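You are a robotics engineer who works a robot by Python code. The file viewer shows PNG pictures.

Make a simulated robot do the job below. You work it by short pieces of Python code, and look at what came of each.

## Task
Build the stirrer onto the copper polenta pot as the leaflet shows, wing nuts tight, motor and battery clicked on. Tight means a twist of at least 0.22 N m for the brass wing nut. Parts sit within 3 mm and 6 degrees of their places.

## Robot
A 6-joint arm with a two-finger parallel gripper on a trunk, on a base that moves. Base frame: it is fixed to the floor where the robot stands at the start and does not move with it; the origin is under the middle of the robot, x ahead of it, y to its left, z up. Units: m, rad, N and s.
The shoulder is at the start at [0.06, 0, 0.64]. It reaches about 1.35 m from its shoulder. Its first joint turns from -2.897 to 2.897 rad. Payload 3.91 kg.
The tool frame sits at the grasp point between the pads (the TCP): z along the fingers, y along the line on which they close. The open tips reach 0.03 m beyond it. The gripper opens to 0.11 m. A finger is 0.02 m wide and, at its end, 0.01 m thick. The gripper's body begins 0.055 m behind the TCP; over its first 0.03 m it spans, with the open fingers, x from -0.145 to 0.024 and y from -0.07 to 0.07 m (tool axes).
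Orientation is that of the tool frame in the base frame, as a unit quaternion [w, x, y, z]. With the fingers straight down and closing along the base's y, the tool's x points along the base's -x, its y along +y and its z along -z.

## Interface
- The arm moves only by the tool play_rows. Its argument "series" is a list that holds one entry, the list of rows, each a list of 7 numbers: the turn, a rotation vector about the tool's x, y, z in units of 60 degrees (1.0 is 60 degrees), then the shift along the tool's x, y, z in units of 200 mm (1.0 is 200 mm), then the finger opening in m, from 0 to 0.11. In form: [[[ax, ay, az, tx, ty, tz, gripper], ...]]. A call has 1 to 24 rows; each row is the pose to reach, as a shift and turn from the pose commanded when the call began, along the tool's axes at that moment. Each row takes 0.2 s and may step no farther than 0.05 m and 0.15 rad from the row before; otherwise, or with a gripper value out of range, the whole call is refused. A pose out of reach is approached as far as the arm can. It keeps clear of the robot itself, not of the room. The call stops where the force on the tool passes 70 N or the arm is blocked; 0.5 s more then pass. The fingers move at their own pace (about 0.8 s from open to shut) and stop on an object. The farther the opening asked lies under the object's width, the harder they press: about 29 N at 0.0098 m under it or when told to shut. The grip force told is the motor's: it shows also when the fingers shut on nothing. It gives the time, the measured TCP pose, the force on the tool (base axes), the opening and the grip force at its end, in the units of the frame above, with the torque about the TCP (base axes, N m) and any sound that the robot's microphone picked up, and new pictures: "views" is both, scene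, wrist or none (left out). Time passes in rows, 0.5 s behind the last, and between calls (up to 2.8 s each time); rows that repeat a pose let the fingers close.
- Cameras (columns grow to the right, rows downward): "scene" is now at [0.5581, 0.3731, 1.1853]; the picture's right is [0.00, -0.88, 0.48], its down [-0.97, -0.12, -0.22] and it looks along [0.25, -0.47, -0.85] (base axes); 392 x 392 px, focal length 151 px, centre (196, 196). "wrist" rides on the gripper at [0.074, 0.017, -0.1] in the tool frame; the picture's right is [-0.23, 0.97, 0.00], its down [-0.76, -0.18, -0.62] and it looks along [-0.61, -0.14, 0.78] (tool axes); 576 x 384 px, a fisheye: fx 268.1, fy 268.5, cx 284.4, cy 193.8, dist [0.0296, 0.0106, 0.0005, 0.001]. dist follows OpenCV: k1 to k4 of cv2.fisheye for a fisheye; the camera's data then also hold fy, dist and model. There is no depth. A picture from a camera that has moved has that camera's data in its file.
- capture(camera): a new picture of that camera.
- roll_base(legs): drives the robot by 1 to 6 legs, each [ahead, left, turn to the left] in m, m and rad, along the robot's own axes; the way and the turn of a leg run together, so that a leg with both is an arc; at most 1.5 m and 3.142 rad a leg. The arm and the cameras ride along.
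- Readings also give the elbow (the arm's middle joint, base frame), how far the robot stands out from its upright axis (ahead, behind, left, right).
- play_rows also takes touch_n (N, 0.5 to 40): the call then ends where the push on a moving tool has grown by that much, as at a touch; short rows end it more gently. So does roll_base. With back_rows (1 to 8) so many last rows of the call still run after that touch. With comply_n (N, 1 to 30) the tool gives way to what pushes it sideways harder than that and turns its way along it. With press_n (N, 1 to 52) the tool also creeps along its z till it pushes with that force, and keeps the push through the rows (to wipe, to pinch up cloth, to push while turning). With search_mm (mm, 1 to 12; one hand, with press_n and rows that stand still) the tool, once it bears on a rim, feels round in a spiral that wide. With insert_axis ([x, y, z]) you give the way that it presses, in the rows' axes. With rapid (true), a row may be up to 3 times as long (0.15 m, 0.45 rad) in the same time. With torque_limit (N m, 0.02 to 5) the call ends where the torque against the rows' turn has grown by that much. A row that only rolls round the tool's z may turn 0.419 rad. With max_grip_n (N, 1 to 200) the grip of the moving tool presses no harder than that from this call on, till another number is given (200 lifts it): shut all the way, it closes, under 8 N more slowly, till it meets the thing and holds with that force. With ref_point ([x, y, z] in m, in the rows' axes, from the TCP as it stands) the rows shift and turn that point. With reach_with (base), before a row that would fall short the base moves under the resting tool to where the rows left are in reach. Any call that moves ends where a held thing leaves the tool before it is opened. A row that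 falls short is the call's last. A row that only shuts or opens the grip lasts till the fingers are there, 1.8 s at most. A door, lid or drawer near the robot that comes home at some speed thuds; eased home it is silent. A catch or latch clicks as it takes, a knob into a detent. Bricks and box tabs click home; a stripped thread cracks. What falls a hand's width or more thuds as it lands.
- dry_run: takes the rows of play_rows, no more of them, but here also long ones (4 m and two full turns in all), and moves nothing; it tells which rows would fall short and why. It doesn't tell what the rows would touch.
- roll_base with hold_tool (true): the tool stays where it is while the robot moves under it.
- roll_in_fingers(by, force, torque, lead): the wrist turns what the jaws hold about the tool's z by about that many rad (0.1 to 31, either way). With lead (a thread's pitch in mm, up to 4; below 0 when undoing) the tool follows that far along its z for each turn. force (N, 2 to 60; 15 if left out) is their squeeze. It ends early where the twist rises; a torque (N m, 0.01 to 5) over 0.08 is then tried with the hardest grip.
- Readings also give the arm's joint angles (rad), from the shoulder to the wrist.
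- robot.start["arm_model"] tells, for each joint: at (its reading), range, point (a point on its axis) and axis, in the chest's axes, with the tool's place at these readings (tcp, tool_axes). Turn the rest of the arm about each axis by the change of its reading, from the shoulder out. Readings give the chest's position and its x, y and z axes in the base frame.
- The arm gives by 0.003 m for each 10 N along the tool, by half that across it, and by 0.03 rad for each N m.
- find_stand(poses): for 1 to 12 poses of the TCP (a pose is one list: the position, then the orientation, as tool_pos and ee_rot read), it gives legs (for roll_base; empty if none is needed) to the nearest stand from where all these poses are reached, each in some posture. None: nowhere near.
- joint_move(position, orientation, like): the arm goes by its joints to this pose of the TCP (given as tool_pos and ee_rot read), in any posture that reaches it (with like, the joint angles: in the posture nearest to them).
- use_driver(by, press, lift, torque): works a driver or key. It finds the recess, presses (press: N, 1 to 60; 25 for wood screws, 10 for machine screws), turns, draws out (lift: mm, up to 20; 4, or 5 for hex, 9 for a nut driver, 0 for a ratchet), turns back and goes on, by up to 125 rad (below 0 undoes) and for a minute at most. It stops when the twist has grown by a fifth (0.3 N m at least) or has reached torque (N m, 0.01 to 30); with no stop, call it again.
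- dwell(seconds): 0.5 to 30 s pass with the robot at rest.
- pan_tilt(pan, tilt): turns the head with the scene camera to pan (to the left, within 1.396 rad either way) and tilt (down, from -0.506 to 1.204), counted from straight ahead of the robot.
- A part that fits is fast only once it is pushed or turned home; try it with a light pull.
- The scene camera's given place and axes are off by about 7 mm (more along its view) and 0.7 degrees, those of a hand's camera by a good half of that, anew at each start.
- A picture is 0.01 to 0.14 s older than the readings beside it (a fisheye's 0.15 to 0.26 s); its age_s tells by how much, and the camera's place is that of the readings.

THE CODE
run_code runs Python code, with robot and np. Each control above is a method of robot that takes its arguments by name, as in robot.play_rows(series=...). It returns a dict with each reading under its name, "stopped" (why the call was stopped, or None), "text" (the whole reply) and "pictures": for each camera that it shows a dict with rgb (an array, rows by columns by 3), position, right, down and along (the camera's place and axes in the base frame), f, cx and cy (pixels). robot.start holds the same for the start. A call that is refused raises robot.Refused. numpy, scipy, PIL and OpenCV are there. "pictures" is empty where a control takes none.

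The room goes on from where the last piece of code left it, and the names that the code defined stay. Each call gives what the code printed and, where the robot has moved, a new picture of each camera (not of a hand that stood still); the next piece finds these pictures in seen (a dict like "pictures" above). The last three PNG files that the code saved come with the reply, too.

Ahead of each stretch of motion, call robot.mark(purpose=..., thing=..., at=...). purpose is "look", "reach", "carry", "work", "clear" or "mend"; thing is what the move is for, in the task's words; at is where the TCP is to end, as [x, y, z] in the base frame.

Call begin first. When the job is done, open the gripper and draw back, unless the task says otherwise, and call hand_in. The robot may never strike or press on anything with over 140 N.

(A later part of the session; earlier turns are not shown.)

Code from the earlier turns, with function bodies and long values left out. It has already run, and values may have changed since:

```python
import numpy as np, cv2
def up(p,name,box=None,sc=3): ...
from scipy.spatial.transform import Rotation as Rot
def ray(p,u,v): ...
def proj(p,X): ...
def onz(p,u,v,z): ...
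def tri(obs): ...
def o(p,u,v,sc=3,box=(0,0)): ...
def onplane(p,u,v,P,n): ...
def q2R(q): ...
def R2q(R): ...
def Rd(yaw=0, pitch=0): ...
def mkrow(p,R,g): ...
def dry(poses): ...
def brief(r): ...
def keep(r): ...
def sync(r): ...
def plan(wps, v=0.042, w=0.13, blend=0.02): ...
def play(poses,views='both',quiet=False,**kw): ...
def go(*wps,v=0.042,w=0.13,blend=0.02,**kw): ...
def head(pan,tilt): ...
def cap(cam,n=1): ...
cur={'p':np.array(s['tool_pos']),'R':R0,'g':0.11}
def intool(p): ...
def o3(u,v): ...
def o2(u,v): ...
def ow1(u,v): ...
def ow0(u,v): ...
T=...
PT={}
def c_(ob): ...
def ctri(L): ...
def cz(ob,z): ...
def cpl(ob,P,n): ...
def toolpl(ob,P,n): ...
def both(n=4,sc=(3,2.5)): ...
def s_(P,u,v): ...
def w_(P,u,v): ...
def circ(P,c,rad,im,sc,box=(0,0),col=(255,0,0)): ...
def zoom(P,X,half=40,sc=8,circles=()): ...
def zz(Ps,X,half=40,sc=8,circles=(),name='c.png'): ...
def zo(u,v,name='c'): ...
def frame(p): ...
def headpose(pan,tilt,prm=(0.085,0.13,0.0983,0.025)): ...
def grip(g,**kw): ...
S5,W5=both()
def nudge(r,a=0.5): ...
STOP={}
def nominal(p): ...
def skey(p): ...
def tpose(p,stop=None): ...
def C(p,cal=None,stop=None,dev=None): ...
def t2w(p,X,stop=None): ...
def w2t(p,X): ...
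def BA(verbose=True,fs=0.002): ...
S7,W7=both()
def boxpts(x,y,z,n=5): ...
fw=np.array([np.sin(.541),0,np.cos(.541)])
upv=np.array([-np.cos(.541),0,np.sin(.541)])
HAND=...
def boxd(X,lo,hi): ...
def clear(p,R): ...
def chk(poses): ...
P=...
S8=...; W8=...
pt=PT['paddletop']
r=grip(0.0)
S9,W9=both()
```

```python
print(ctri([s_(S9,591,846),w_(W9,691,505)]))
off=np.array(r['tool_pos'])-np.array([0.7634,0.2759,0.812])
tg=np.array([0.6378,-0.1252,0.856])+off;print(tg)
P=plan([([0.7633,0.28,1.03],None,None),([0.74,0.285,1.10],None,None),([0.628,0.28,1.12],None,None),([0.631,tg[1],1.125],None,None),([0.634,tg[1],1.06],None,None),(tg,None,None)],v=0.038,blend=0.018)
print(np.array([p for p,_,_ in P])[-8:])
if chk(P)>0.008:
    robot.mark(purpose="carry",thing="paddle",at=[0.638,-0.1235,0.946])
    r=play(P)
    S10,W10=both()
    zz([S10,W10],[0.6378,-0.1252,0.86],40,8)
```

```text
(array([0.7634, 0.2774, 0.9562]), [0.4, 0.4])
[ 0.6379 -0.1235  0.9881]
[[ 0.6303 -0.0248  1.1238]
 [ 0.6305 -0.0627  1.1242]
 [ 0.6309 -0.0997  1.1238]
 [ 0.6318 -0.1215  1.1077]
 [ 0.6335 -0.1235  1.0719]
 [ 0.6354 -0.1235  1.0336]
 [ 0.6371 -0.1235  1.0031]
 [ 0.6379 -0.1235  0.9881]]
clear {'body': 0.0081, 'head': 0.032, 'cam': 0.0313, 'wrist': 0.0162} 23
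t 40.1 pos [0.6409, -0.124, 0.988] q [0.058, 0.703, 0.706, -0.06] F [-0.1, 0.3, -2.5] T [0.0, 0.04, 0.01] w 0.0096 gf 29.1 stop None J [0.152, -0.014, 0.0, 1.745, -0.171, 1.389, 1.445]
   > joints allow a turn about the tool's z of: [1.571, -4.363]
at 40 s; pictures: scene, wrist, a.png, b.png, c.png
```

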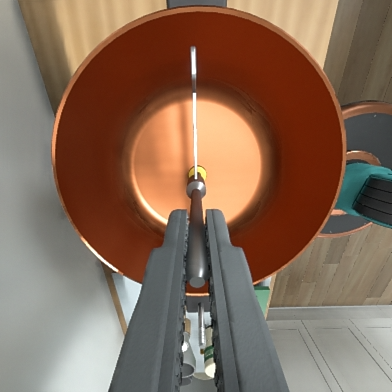

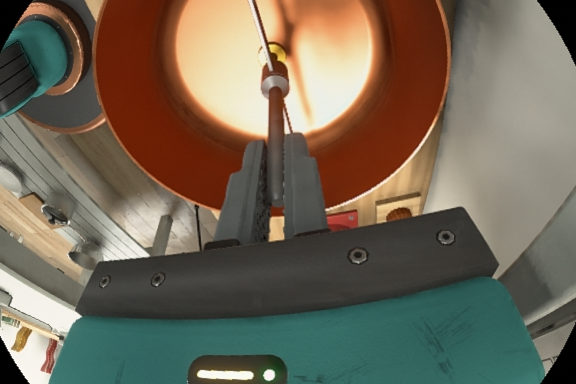

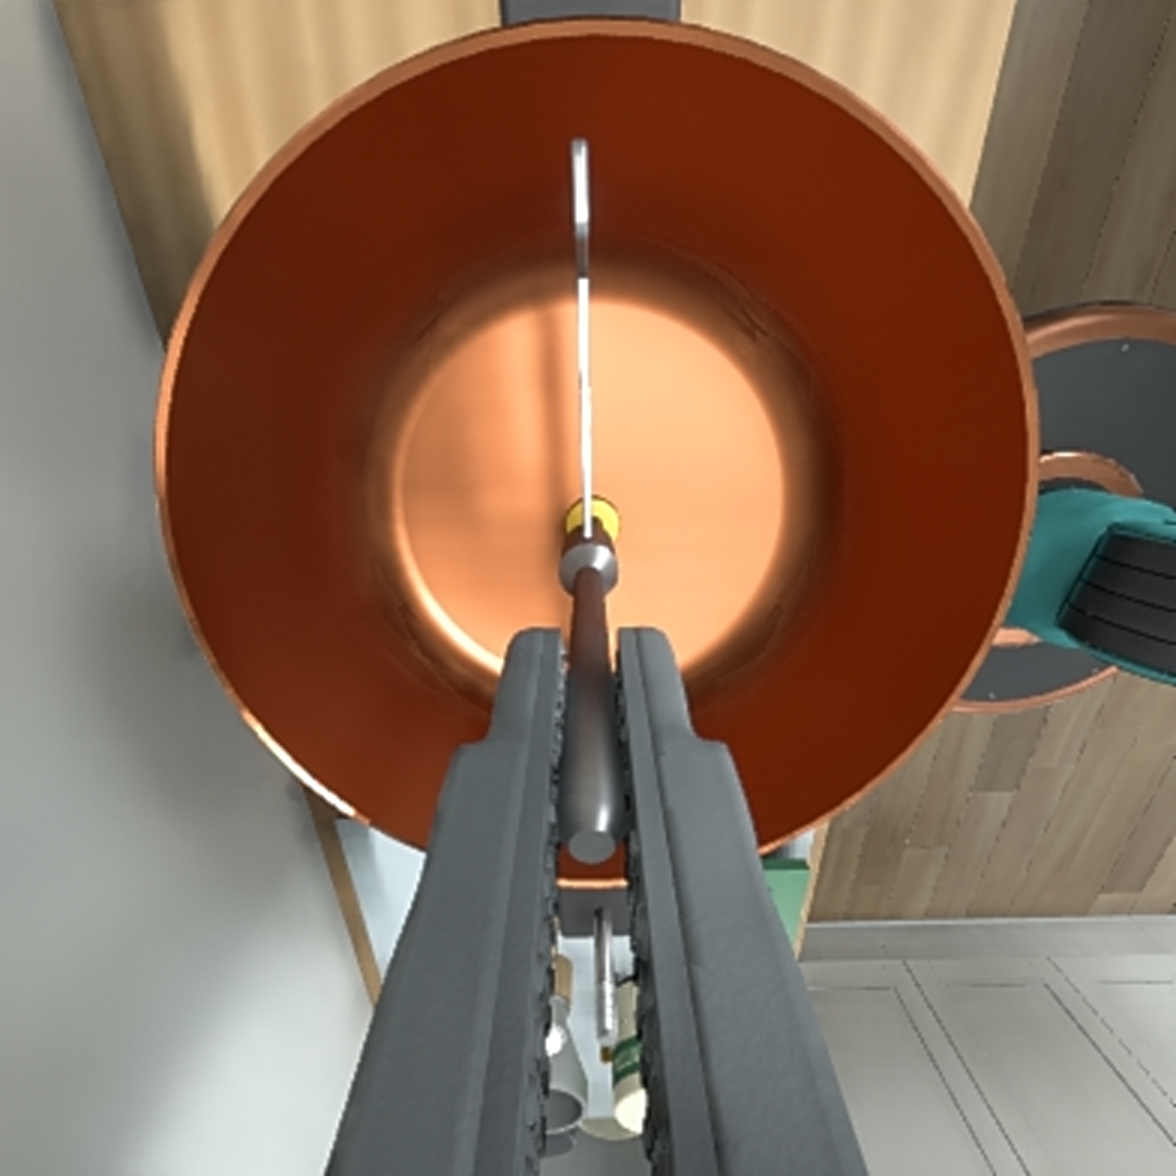

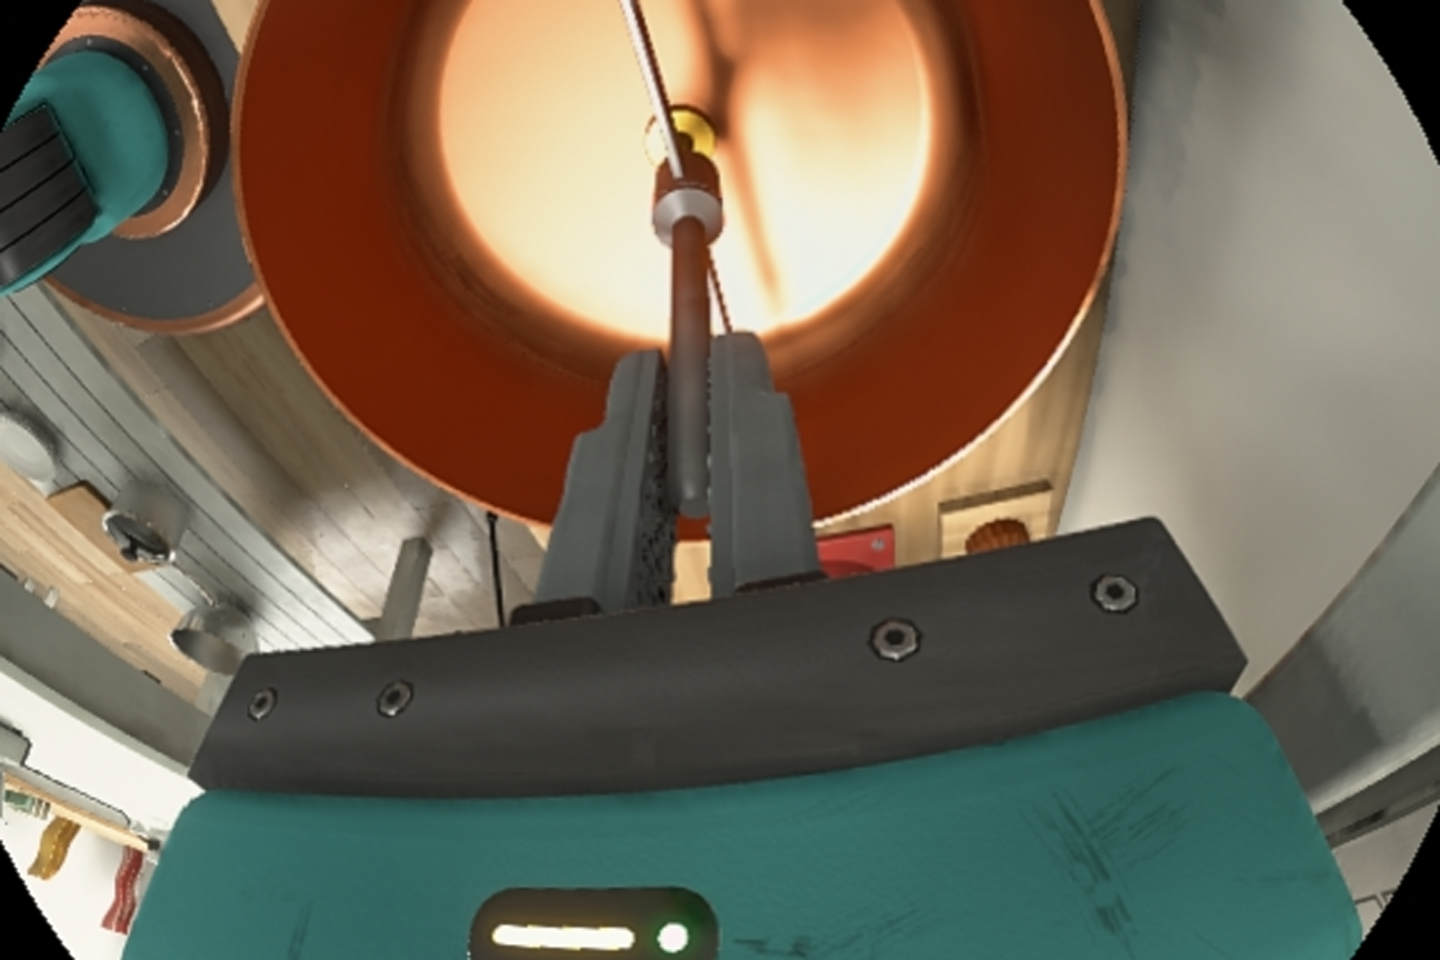

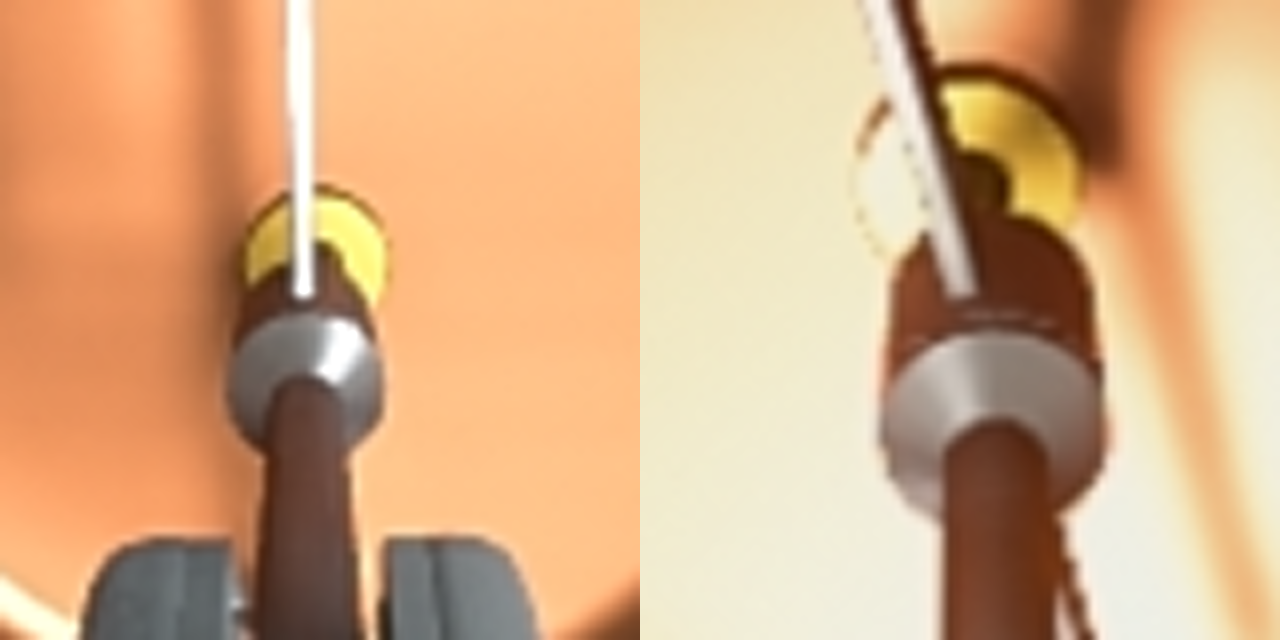

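```python
wa=ctri([zo(316.5,264),zo(971,186)]);hb=ctri([zo(305.5,388),zo(992,431)]);tp_=ctri([s_(S10,591,846),w_(W10,691,503)])
print(wa,hb,tp_)
ax=(tp_[0]-hb[0]);ax/=ax[2];bot=hb[0]+ax*(0.856-hb[0][2]);print(ax,bot,t2w(S10,w2t(S9,[0.7634,0.2759,0.812])))
zz([S10,W10],[0.6378,-0.1252,0.86],40,8,[(wa[0],0.014),(hb[0],0.0107),(bot,0.0107)])
cur['R']=Rot.from_rotvec([0,0,0.006])*cur['R']
def nudge(r,a=0.8): cur['p']=cur['p']+a*(np.array(r['tool_pos'])-cur['p'])
def play(poses,views='both',quiet=False,**kw):
    for i in range(0,len(poses),24):
        ch=poses[i:i+24];k=dict(kw)
        if i+24>=len(poses) and views: k['views']=views
        r=robot.play_rows(series=[[mkrow(*x) for x in ch]],**k);keep(r)
        turned=(cur['R'].inv()*ch[-1][1]).magnitude()>0.02
        if r['stopped'] or 'press_n' in kw or 'comply_n' in kw:
            cur['p']=np.array(r['tool_pos']);cur['g']=ch[-1][2]
            cur['R']=q2R(r['ee_rot']) if ((turned and r['stopped']) or 'comply_n' in kw) else ch[-1][1]
            if r['stopped']: break
        else: cur['p'],cur['R'],cur['g']=np.array(ch[-1][0]),ch[-1][1],ch[-1][2]
    if not quiet: brief(r);print('   err',np.round((np.array(r['tool_pos'])-cur['p'])*1000,1),(q2R(r['ee_rot'])*cur['R'].inv()).as_rotvec())
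    return r
```

```text
(array([ 0.6383, -0.125 ,  0.8136]), [0.3, 0.3]) (array([ 0.6407, -0.1247,  0.8872]), [0.3, 0.3]) (array([ 0.6408, -0.124 ,  0.9999]), [0.3, 0.3])
[0.0007 0.0057 1.    ] [ 0.6407 -0.1249  0.856 ] [ 0.6411 -0.125   0.8559]
at 40 s; pictures: c.png
```

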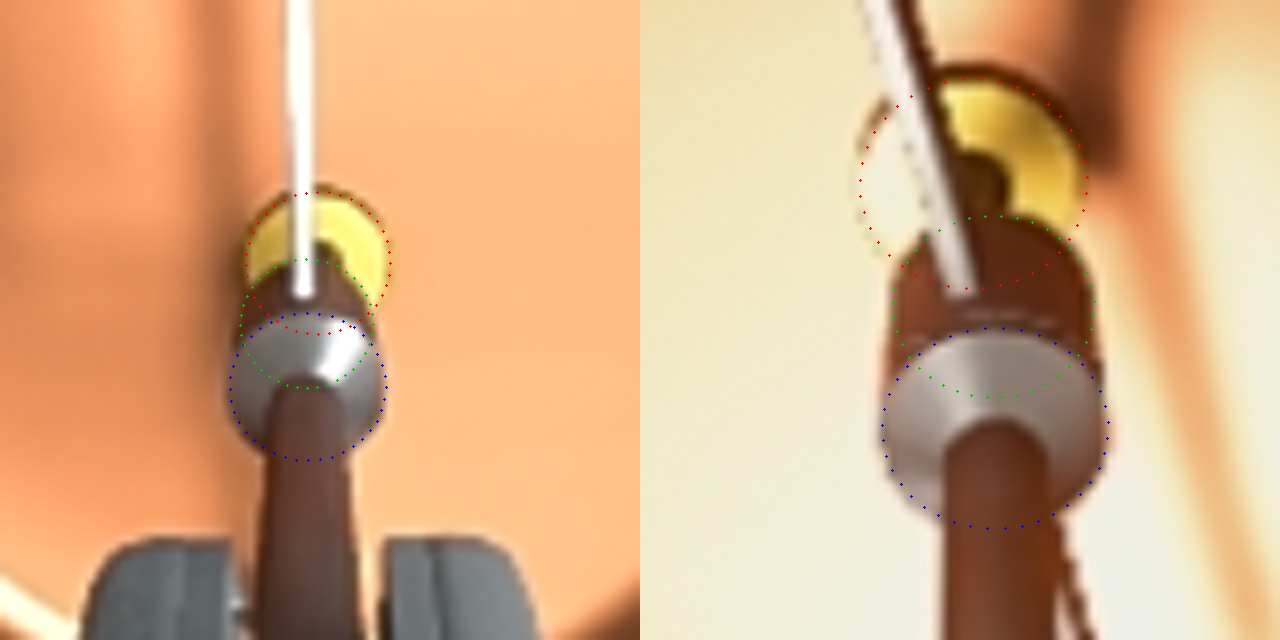

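```python
nudge(r,1)
p0=cur['p']+[-0.0026,-0.0001,0]
r=go((p0+[0,0,-0.008],None,None),([p0[0],p0[1],0.9425],None,None),v=0.004,blend=0.001,touch_n=5)
S11,W11=both()
```

```text
t 43.1 pos [0.6389, -0.1244, 0.9503] q [0.058, 0.703, 0.706, -0.06] F [0.2, 0.5, -2.0] T [0.01, -0.01, 0.01] w 0.0096 gf 28.7 stop stopped in row 13: the force on the tool changed by as much as was asked; the commanded pose now lies on the row's line, as far along as the tool got J [0.155, -0.012, 0.0, 1.813, -0.173, 1.319, 1.456]
   > joints allow a turn about the tool's z of: [1.396, -4.363]
   > stopped in row 13: the force on the tool changed by as much as was asked; the commanded pose now lies on the row's line, as far along as the tool got
   err [0. 0. 0.] [ 0.0079  0.0032 -0.0027]
at 43 s; pictures: scene, wrist, a.png, b.png
```

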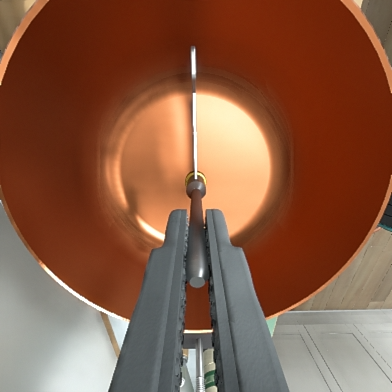

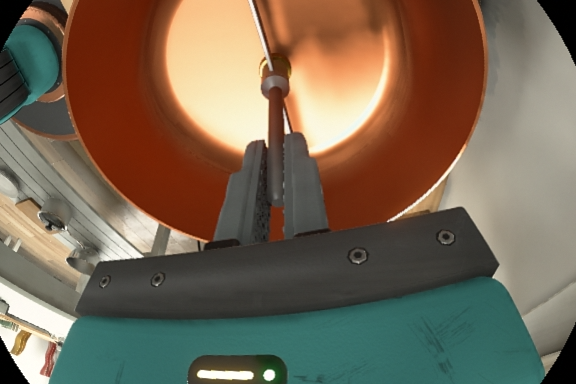

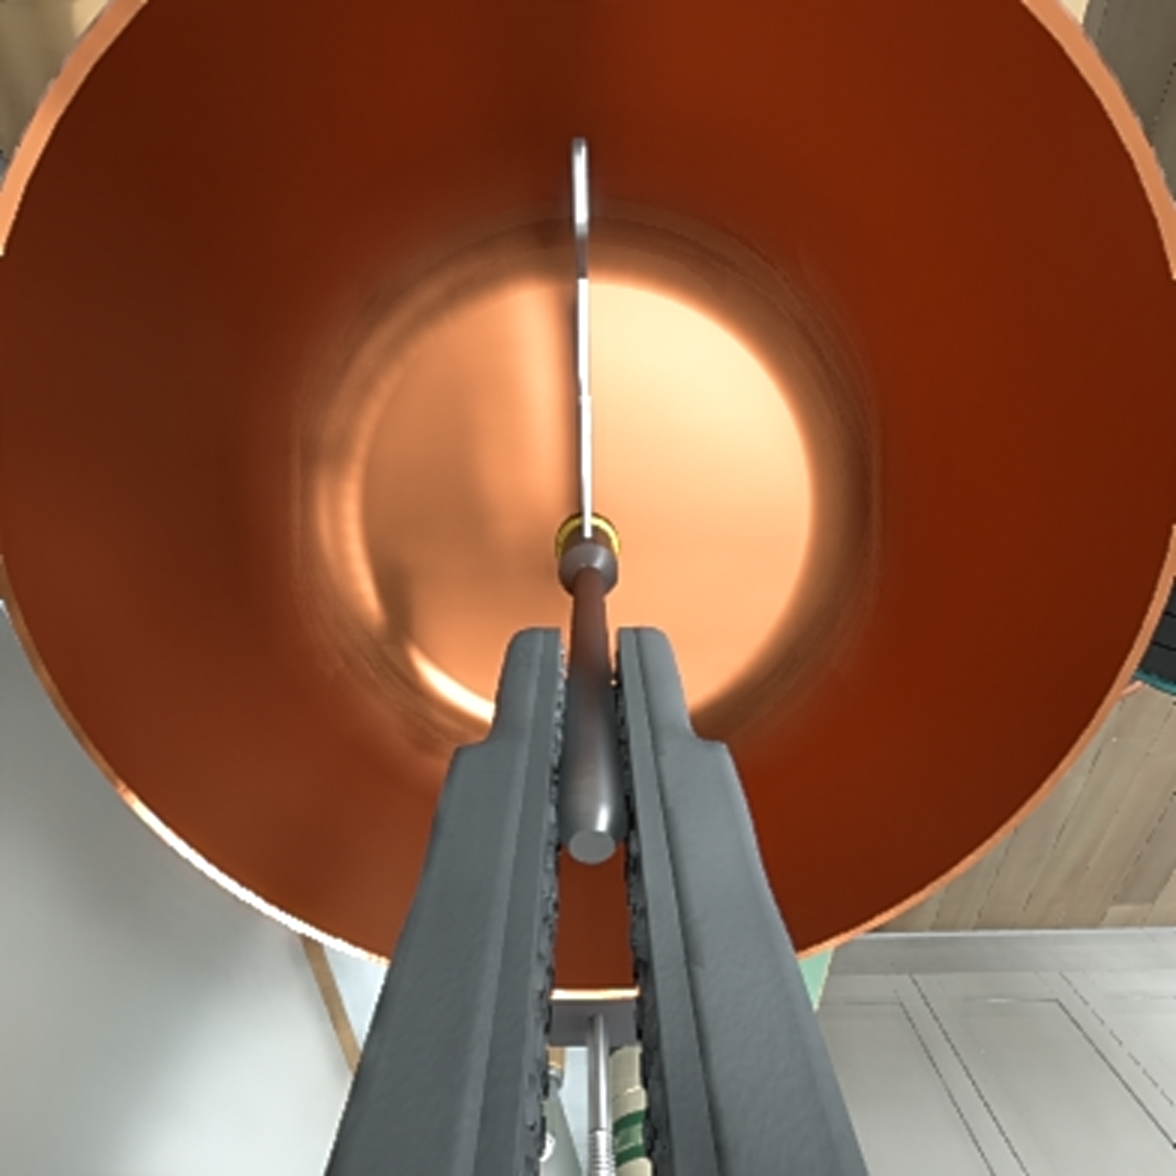

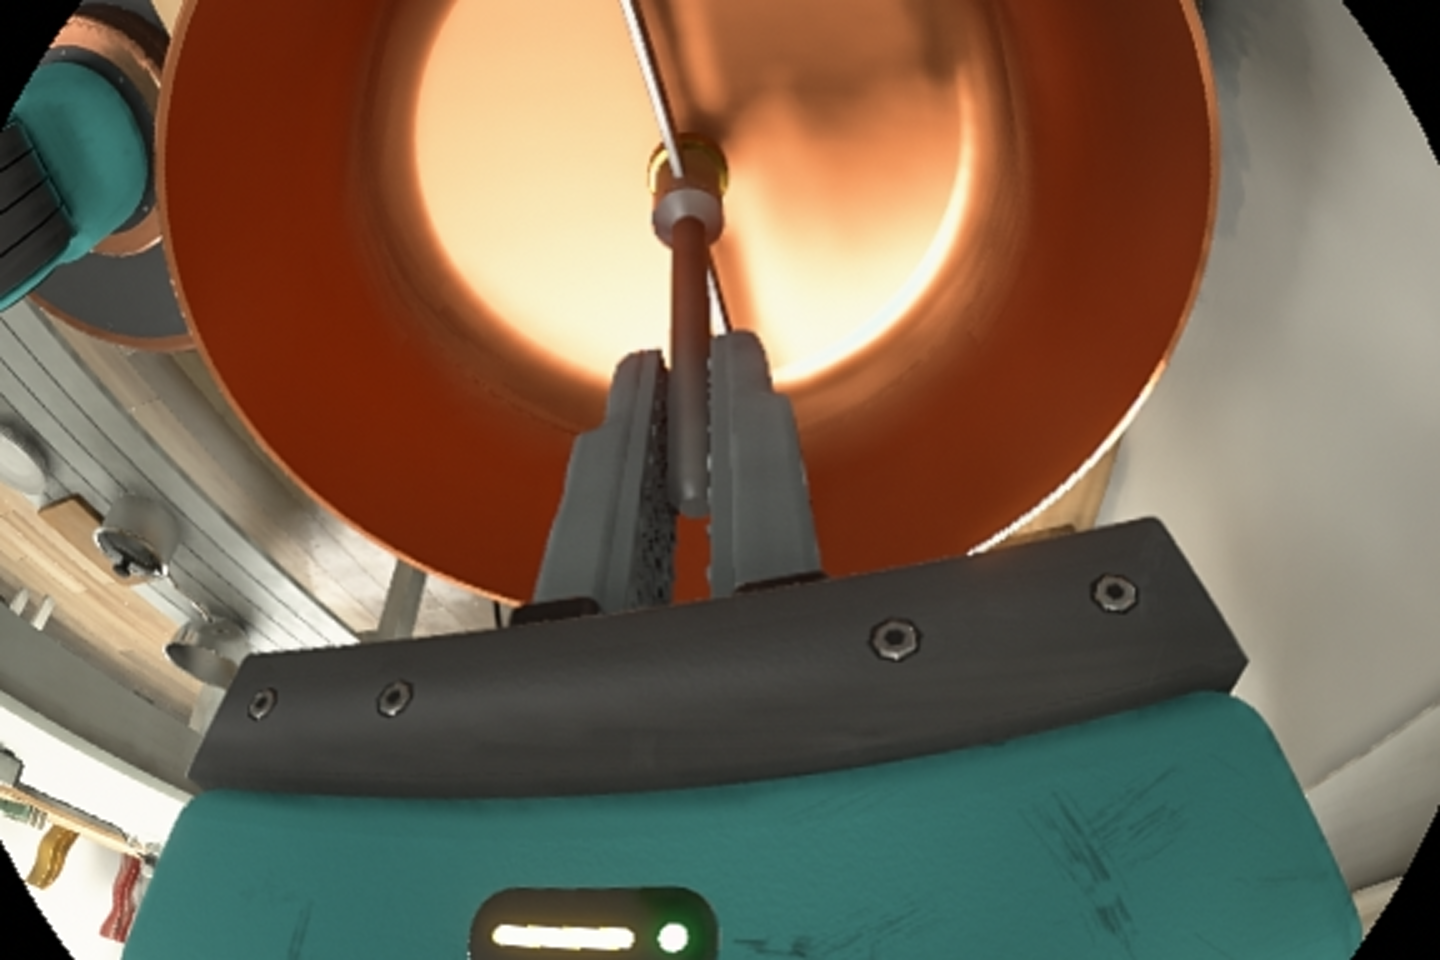

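```python
p0=cur['p'].copy()
r=go((p0+[0,0,-0.006],None,None),v=0.0012,touch_n=7)
S11=cap('scene',4);W11=cap('wrist',4)
b=t2w(S11,w2t(S10,bot));print(b)
zz([S11,W11],[0.6378,-0.1252,0.83],30,10,[([0.638,-0.1252,0.815],0.014),(b,0.0107)])
```

```text
t 44.9 pos [0.6372, -0.1238, 0.9502] q [0.06, 0.704, 0.705, -0.063] F [0.9, -1.5, -2.6] T [-0.17, -0.05, 0.01] w 0.0096 gf 29.4 stop stopped in row 6: the force on the tool changed by as much as was asked; the commanded pose now lies on the row's line, as far along as the tool got J [0.152, -0.014, 0.0, 1.815, -0.178, 1.318, 1.461]
   > joints allow a turn about the tool's z of: [1.396, -4.363]
   > stopped in row 6: the force on the tool changed by as much as was asked; the commanded pose now lies on the row's line, as far along as the tool got
   err [0. 0. 0.] [ 0.0008  0.0043 -0.0056]
[ 0.6368 -0.1256  0.8182]
at 45 s; pictures: scene, wrist, c.png
```

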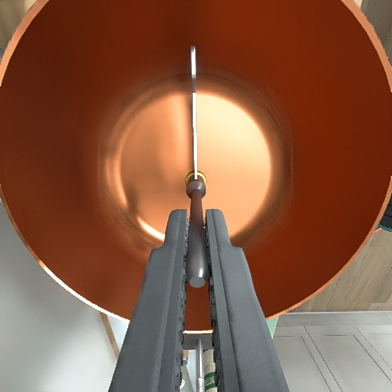

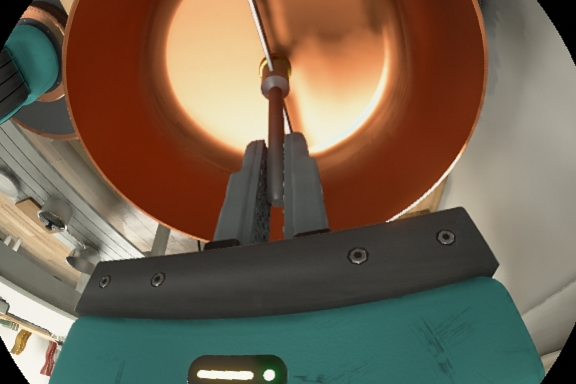

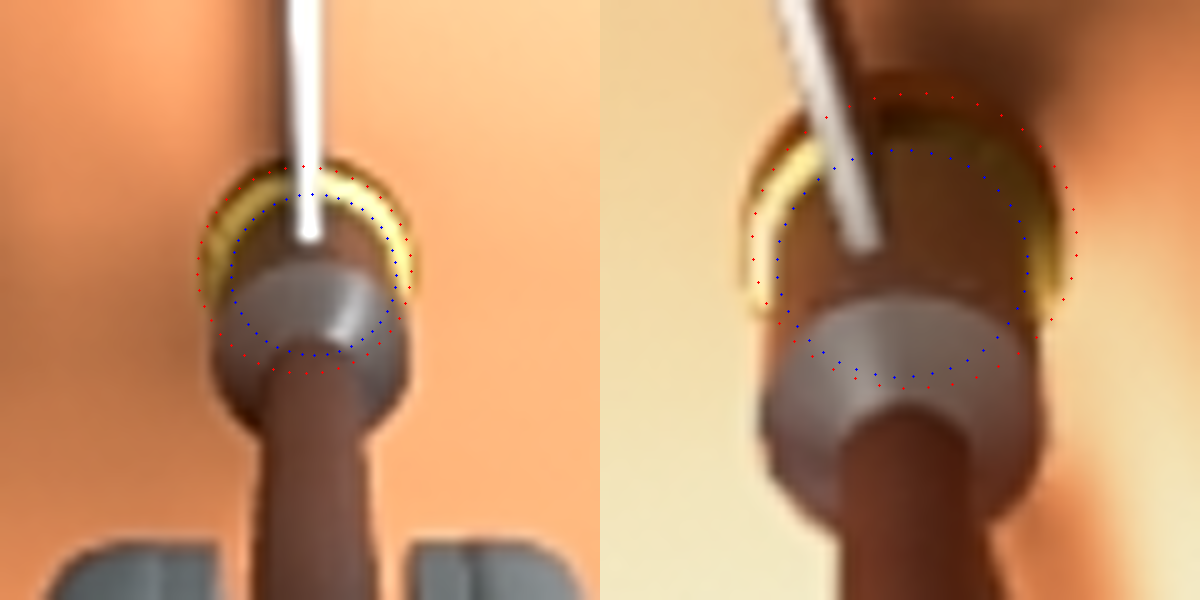

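```python
T['brown1']=[x for x in T['brown1'] if x[0] is not S5]+[s_(S9,765,741),w_(W9,348,24)]
T['brown2']+=[s_(S9,579,886)]
T['wing1']+=[s_(S9,921,662),w_(W9,251,194)]
T['holeL']+=[s_(S9,1069,841)];T['holeBig']+=[s_(S9,1124,727),w_(W9,53,233)]
T['holeS']+=[w_(W9,278,502)];T['holeR']+=[w_(W9,353,577)];T['orange']+=[s_(S9,743,67)]
b1=ctri(T['brown1']);print(b1,ctri(T['brown2']))
b1=b1[0]
robot.mark(purpose="clear",thing="paddle",at=[0.635,-0.124,1.02])
r=grip(0.03,views=None,quiet=True)
P=plan([([0.636,-0.123,1.02],None,None),([0.63,-0.08,1.03],None,None),([0.63,0.27,1.02],Rd(-90),0.04),([b1[0],b1[1],0.96],None,None),([b1[0],b1[1],0.89],None,None)],blend=0.02)
if chk(P)>0.007:
    robot.mark(purpose="reach",thing="brown spacer",at=[b1[0],b1[1],0.846])
    r=play(P)
    S12,W12=both()
    zz([S12,W12],b1,30,10)
```

```text
(array([0.6833, 0.3637, 0.8315]), [0.4, 0.1, 0.1, 1.4, 0.2, 1.4]) (array([0.7703, 0.4566, 0.8316]), [0.3, 0.1, 0.3, 0.4, 0.2])
clear {'body': 0.0135, 'head': 0.037, 'cam': 0.037, 'wrist': 0.0292} 18
t 50.2 pos [0.6848, 0.3661, 0.8903] q [-0.002, 0.709, 0.705, -0.001] F [-0.7, -0.8, 0.7] T [0.02, -0.01, 0.03] w 0.0385 gf 0.1 stop None J [-0.529, 0.232, 0.0, 1.623, 0.002, 1.285, 2.105]
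   > joints allow a turn about the tool's z of: [0.873, -5.061]
   err [1.5 2.4 0.3] [ 0.0014  0.0042 -0.0057]
at 50 s; pictures: scene, wrist, a.png, b.png, c.png
```

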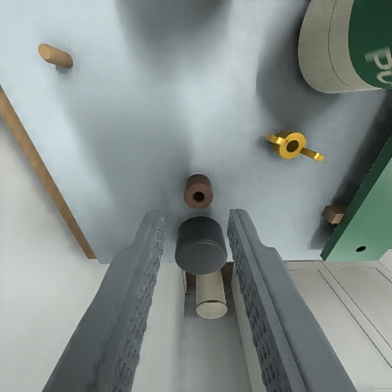

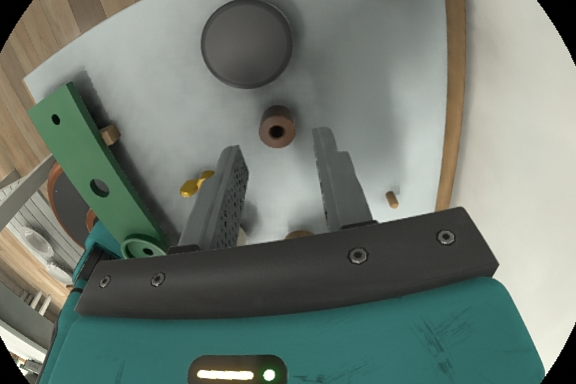

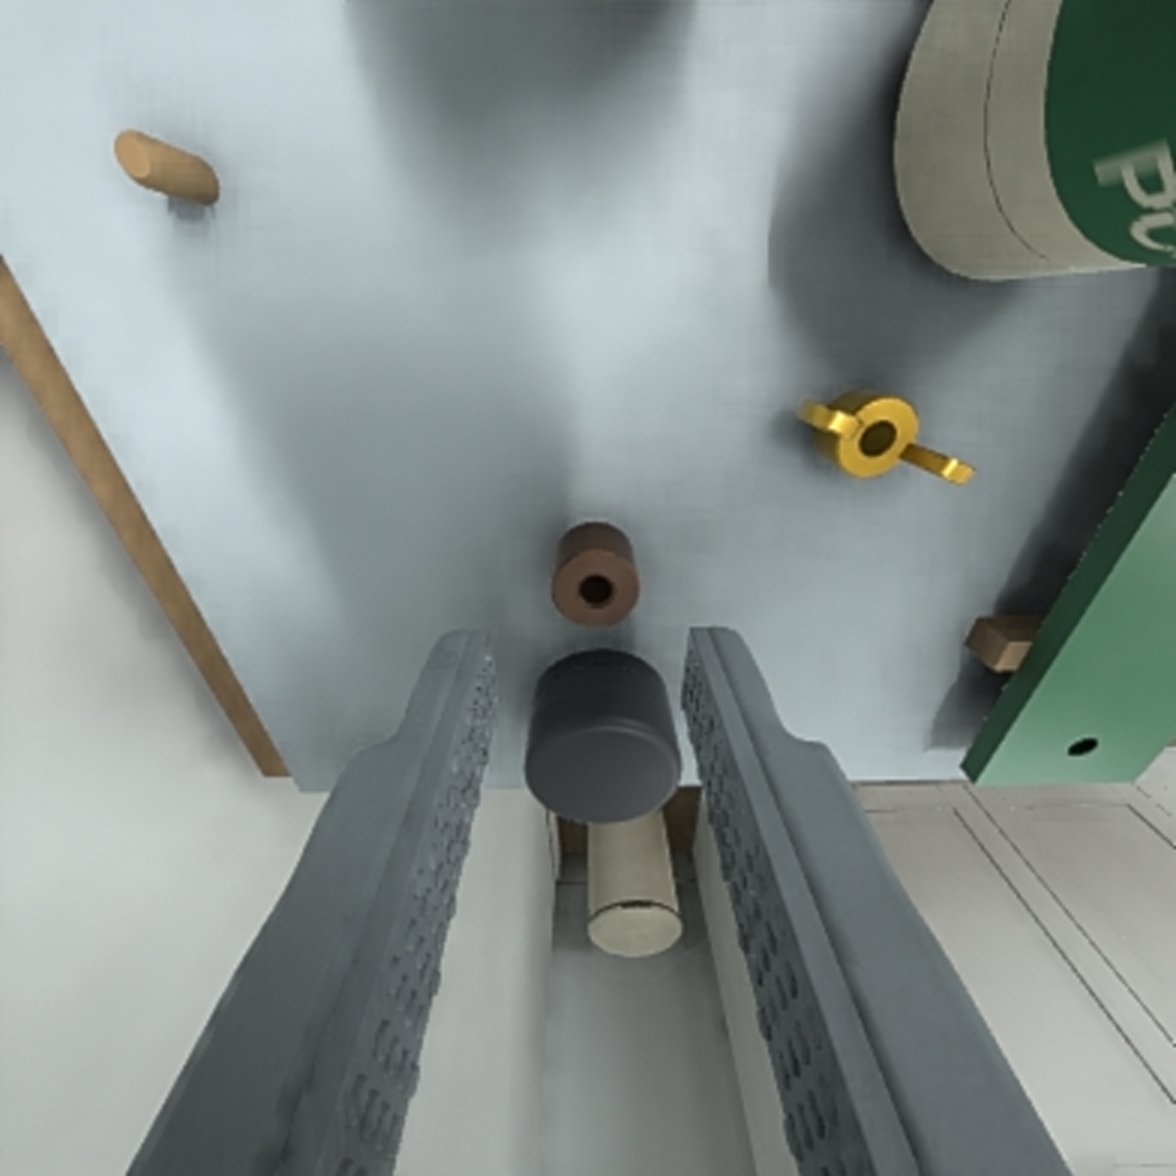

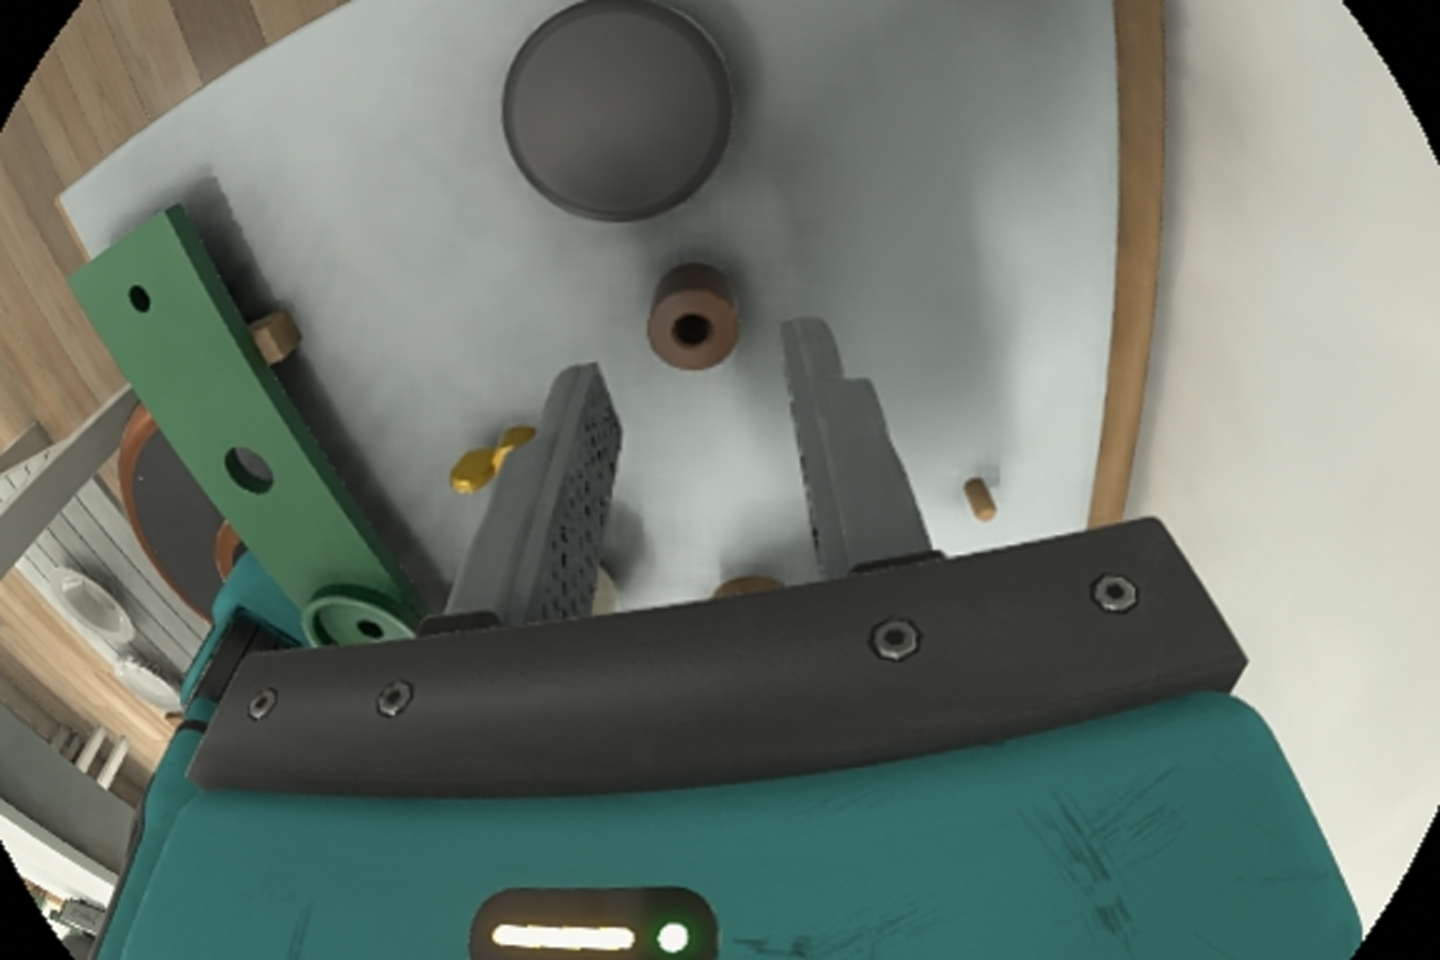

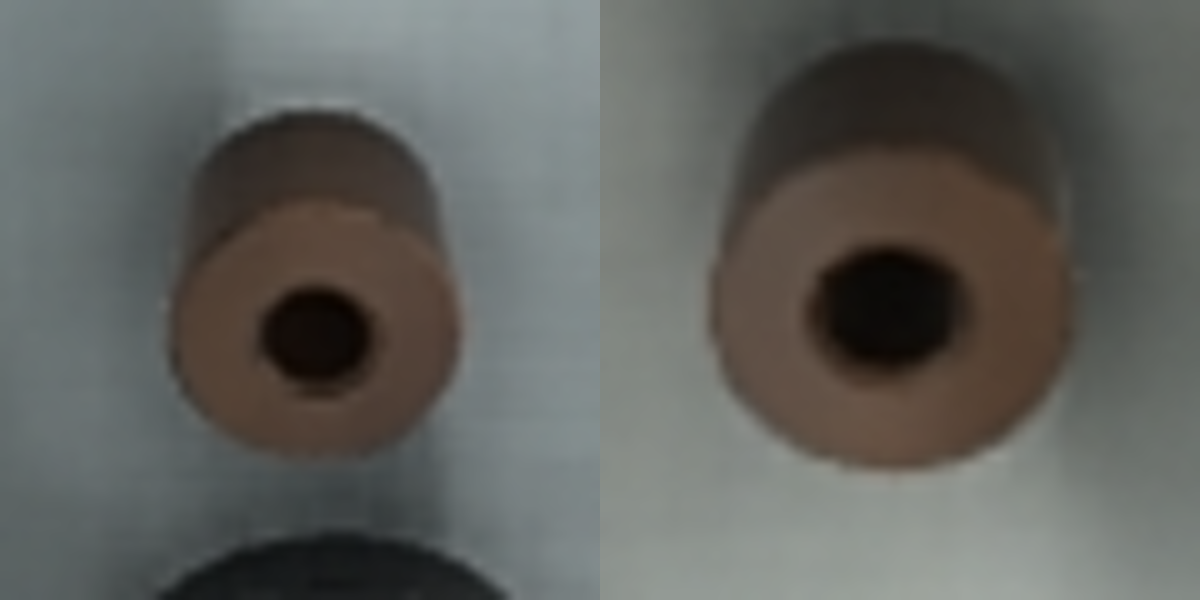

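```python
nudge(r,1);cur['R']=Rot.from_rotvec([0.001,0.003,-0.003])*cur['R']
b1,e=ctri([zo(316,336),zo(891,311)]);print(b1,e)
T['wing1']+=[s_(S12,878,437)];T['holeL']+=[s_(S12,1083,746),w_(W12,139,298)];T['holeBig']+=[w_(W12,249,470)];T['holeC']+=[w_(W12,371,629)];T['brown1']+=[zo(316,336),zo(891,311)]
print('batt',ctri([s_(S12,603,777),w_(W12,617,110)]))
r=go(([b1[0],b1[1],0.875],Rd(-90),None),([b1[0],b1[1],0.846],None,0.036),v=0.018,blend=0.004,views=None)
r=grip(0.0,views=None)
zg=r['tool_pos'][2]
P=plan([([b1[0],b1[1],0.96],None,None),([0.63,0.27,1.025],None,None),([0.631,-0.22,1.03],None,None),([0.638,-0.2777,1.025],None,None),([0.638,-0.2777,1.003],None,None)],blend=0.02)
if chk(P)>0.007 and r['width']>0.015:
    robot.mark(purpose="carry",thing="brown spacer",at=[0.638,-0.2777,0.937])
    r=play(P);print(r['stands out'])
    S13,W13=both()
    zz([S13,W13],t2w(S13,[0,0,0.04]),42,8)
```

```text
[0.6828 0.3648 0.8333] [0.1, 0.1]
batt (array([0.6818, 0.4248, 0.846 ]), [0.3, 0.3])
t 51.5 pos [0.6838, 0.3626, 0.8445] q [-0.002, 0.709, 0.705, -0.002] F [-0.9, 0.0, 0.2] T [0.01, -0.01, -0.02] w 0.0359 gf 0.1 stop None J [-0.527, 0.248, 0.0, 1.686, 0.0, 1.208, 2.101]
   > joints allow a turn about the tool's z of: [0.873, -5.061]
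   err [ 1.  -2.2 -1.5] [-0.      0.0057 -0.0057]
t 52.1 pos [0.6837, 0.3625, 0.8449] q [-0.001, 0.709, 0.705, -0.002] F [0.3, 0.2, 0.0] T [-0.01, 0.04, -0.02] w 0.0234 gf 28.8 stop None J [-0.527, 0.248, 0.0, 1.684, 0.0, 1.211, 2.101]
   > mean force: [0.03, 0.12, -0.02]
   > joints allow a turn about the tool's z of: [0.873, -5.061]
   err [ 0.9 -2.3 -1.1] [-0.0014  0.0042 -0.0057]
clear {'body': 0.0144, 'head': 0.0382, 'cam': 0.0411, 'wrist': 0.042} 21
t 57.7 pos [0.6378, -0.2793, 1.0014] q [-0.002, 0.709, 0.705, -0.001] F [0.1, -0.3, 0.1] T [0.01, 0.01, 0.02] w 0.0234 gf 28.4 stop None J [0.45, 0.073, 0.0, 1.616, -0.002, 1.454, 1.126]
   > joints allow a turn about the tool's z of: [1.745, -4.014]
   err [-0.2 -1.6 -1.6] [ 0.0014  0.0042 -0.0057]
[0.696, 0.305, 0.305, 0.389]
at 58 s; pictures: scene, wrist, a.png, b.png, c.png
```

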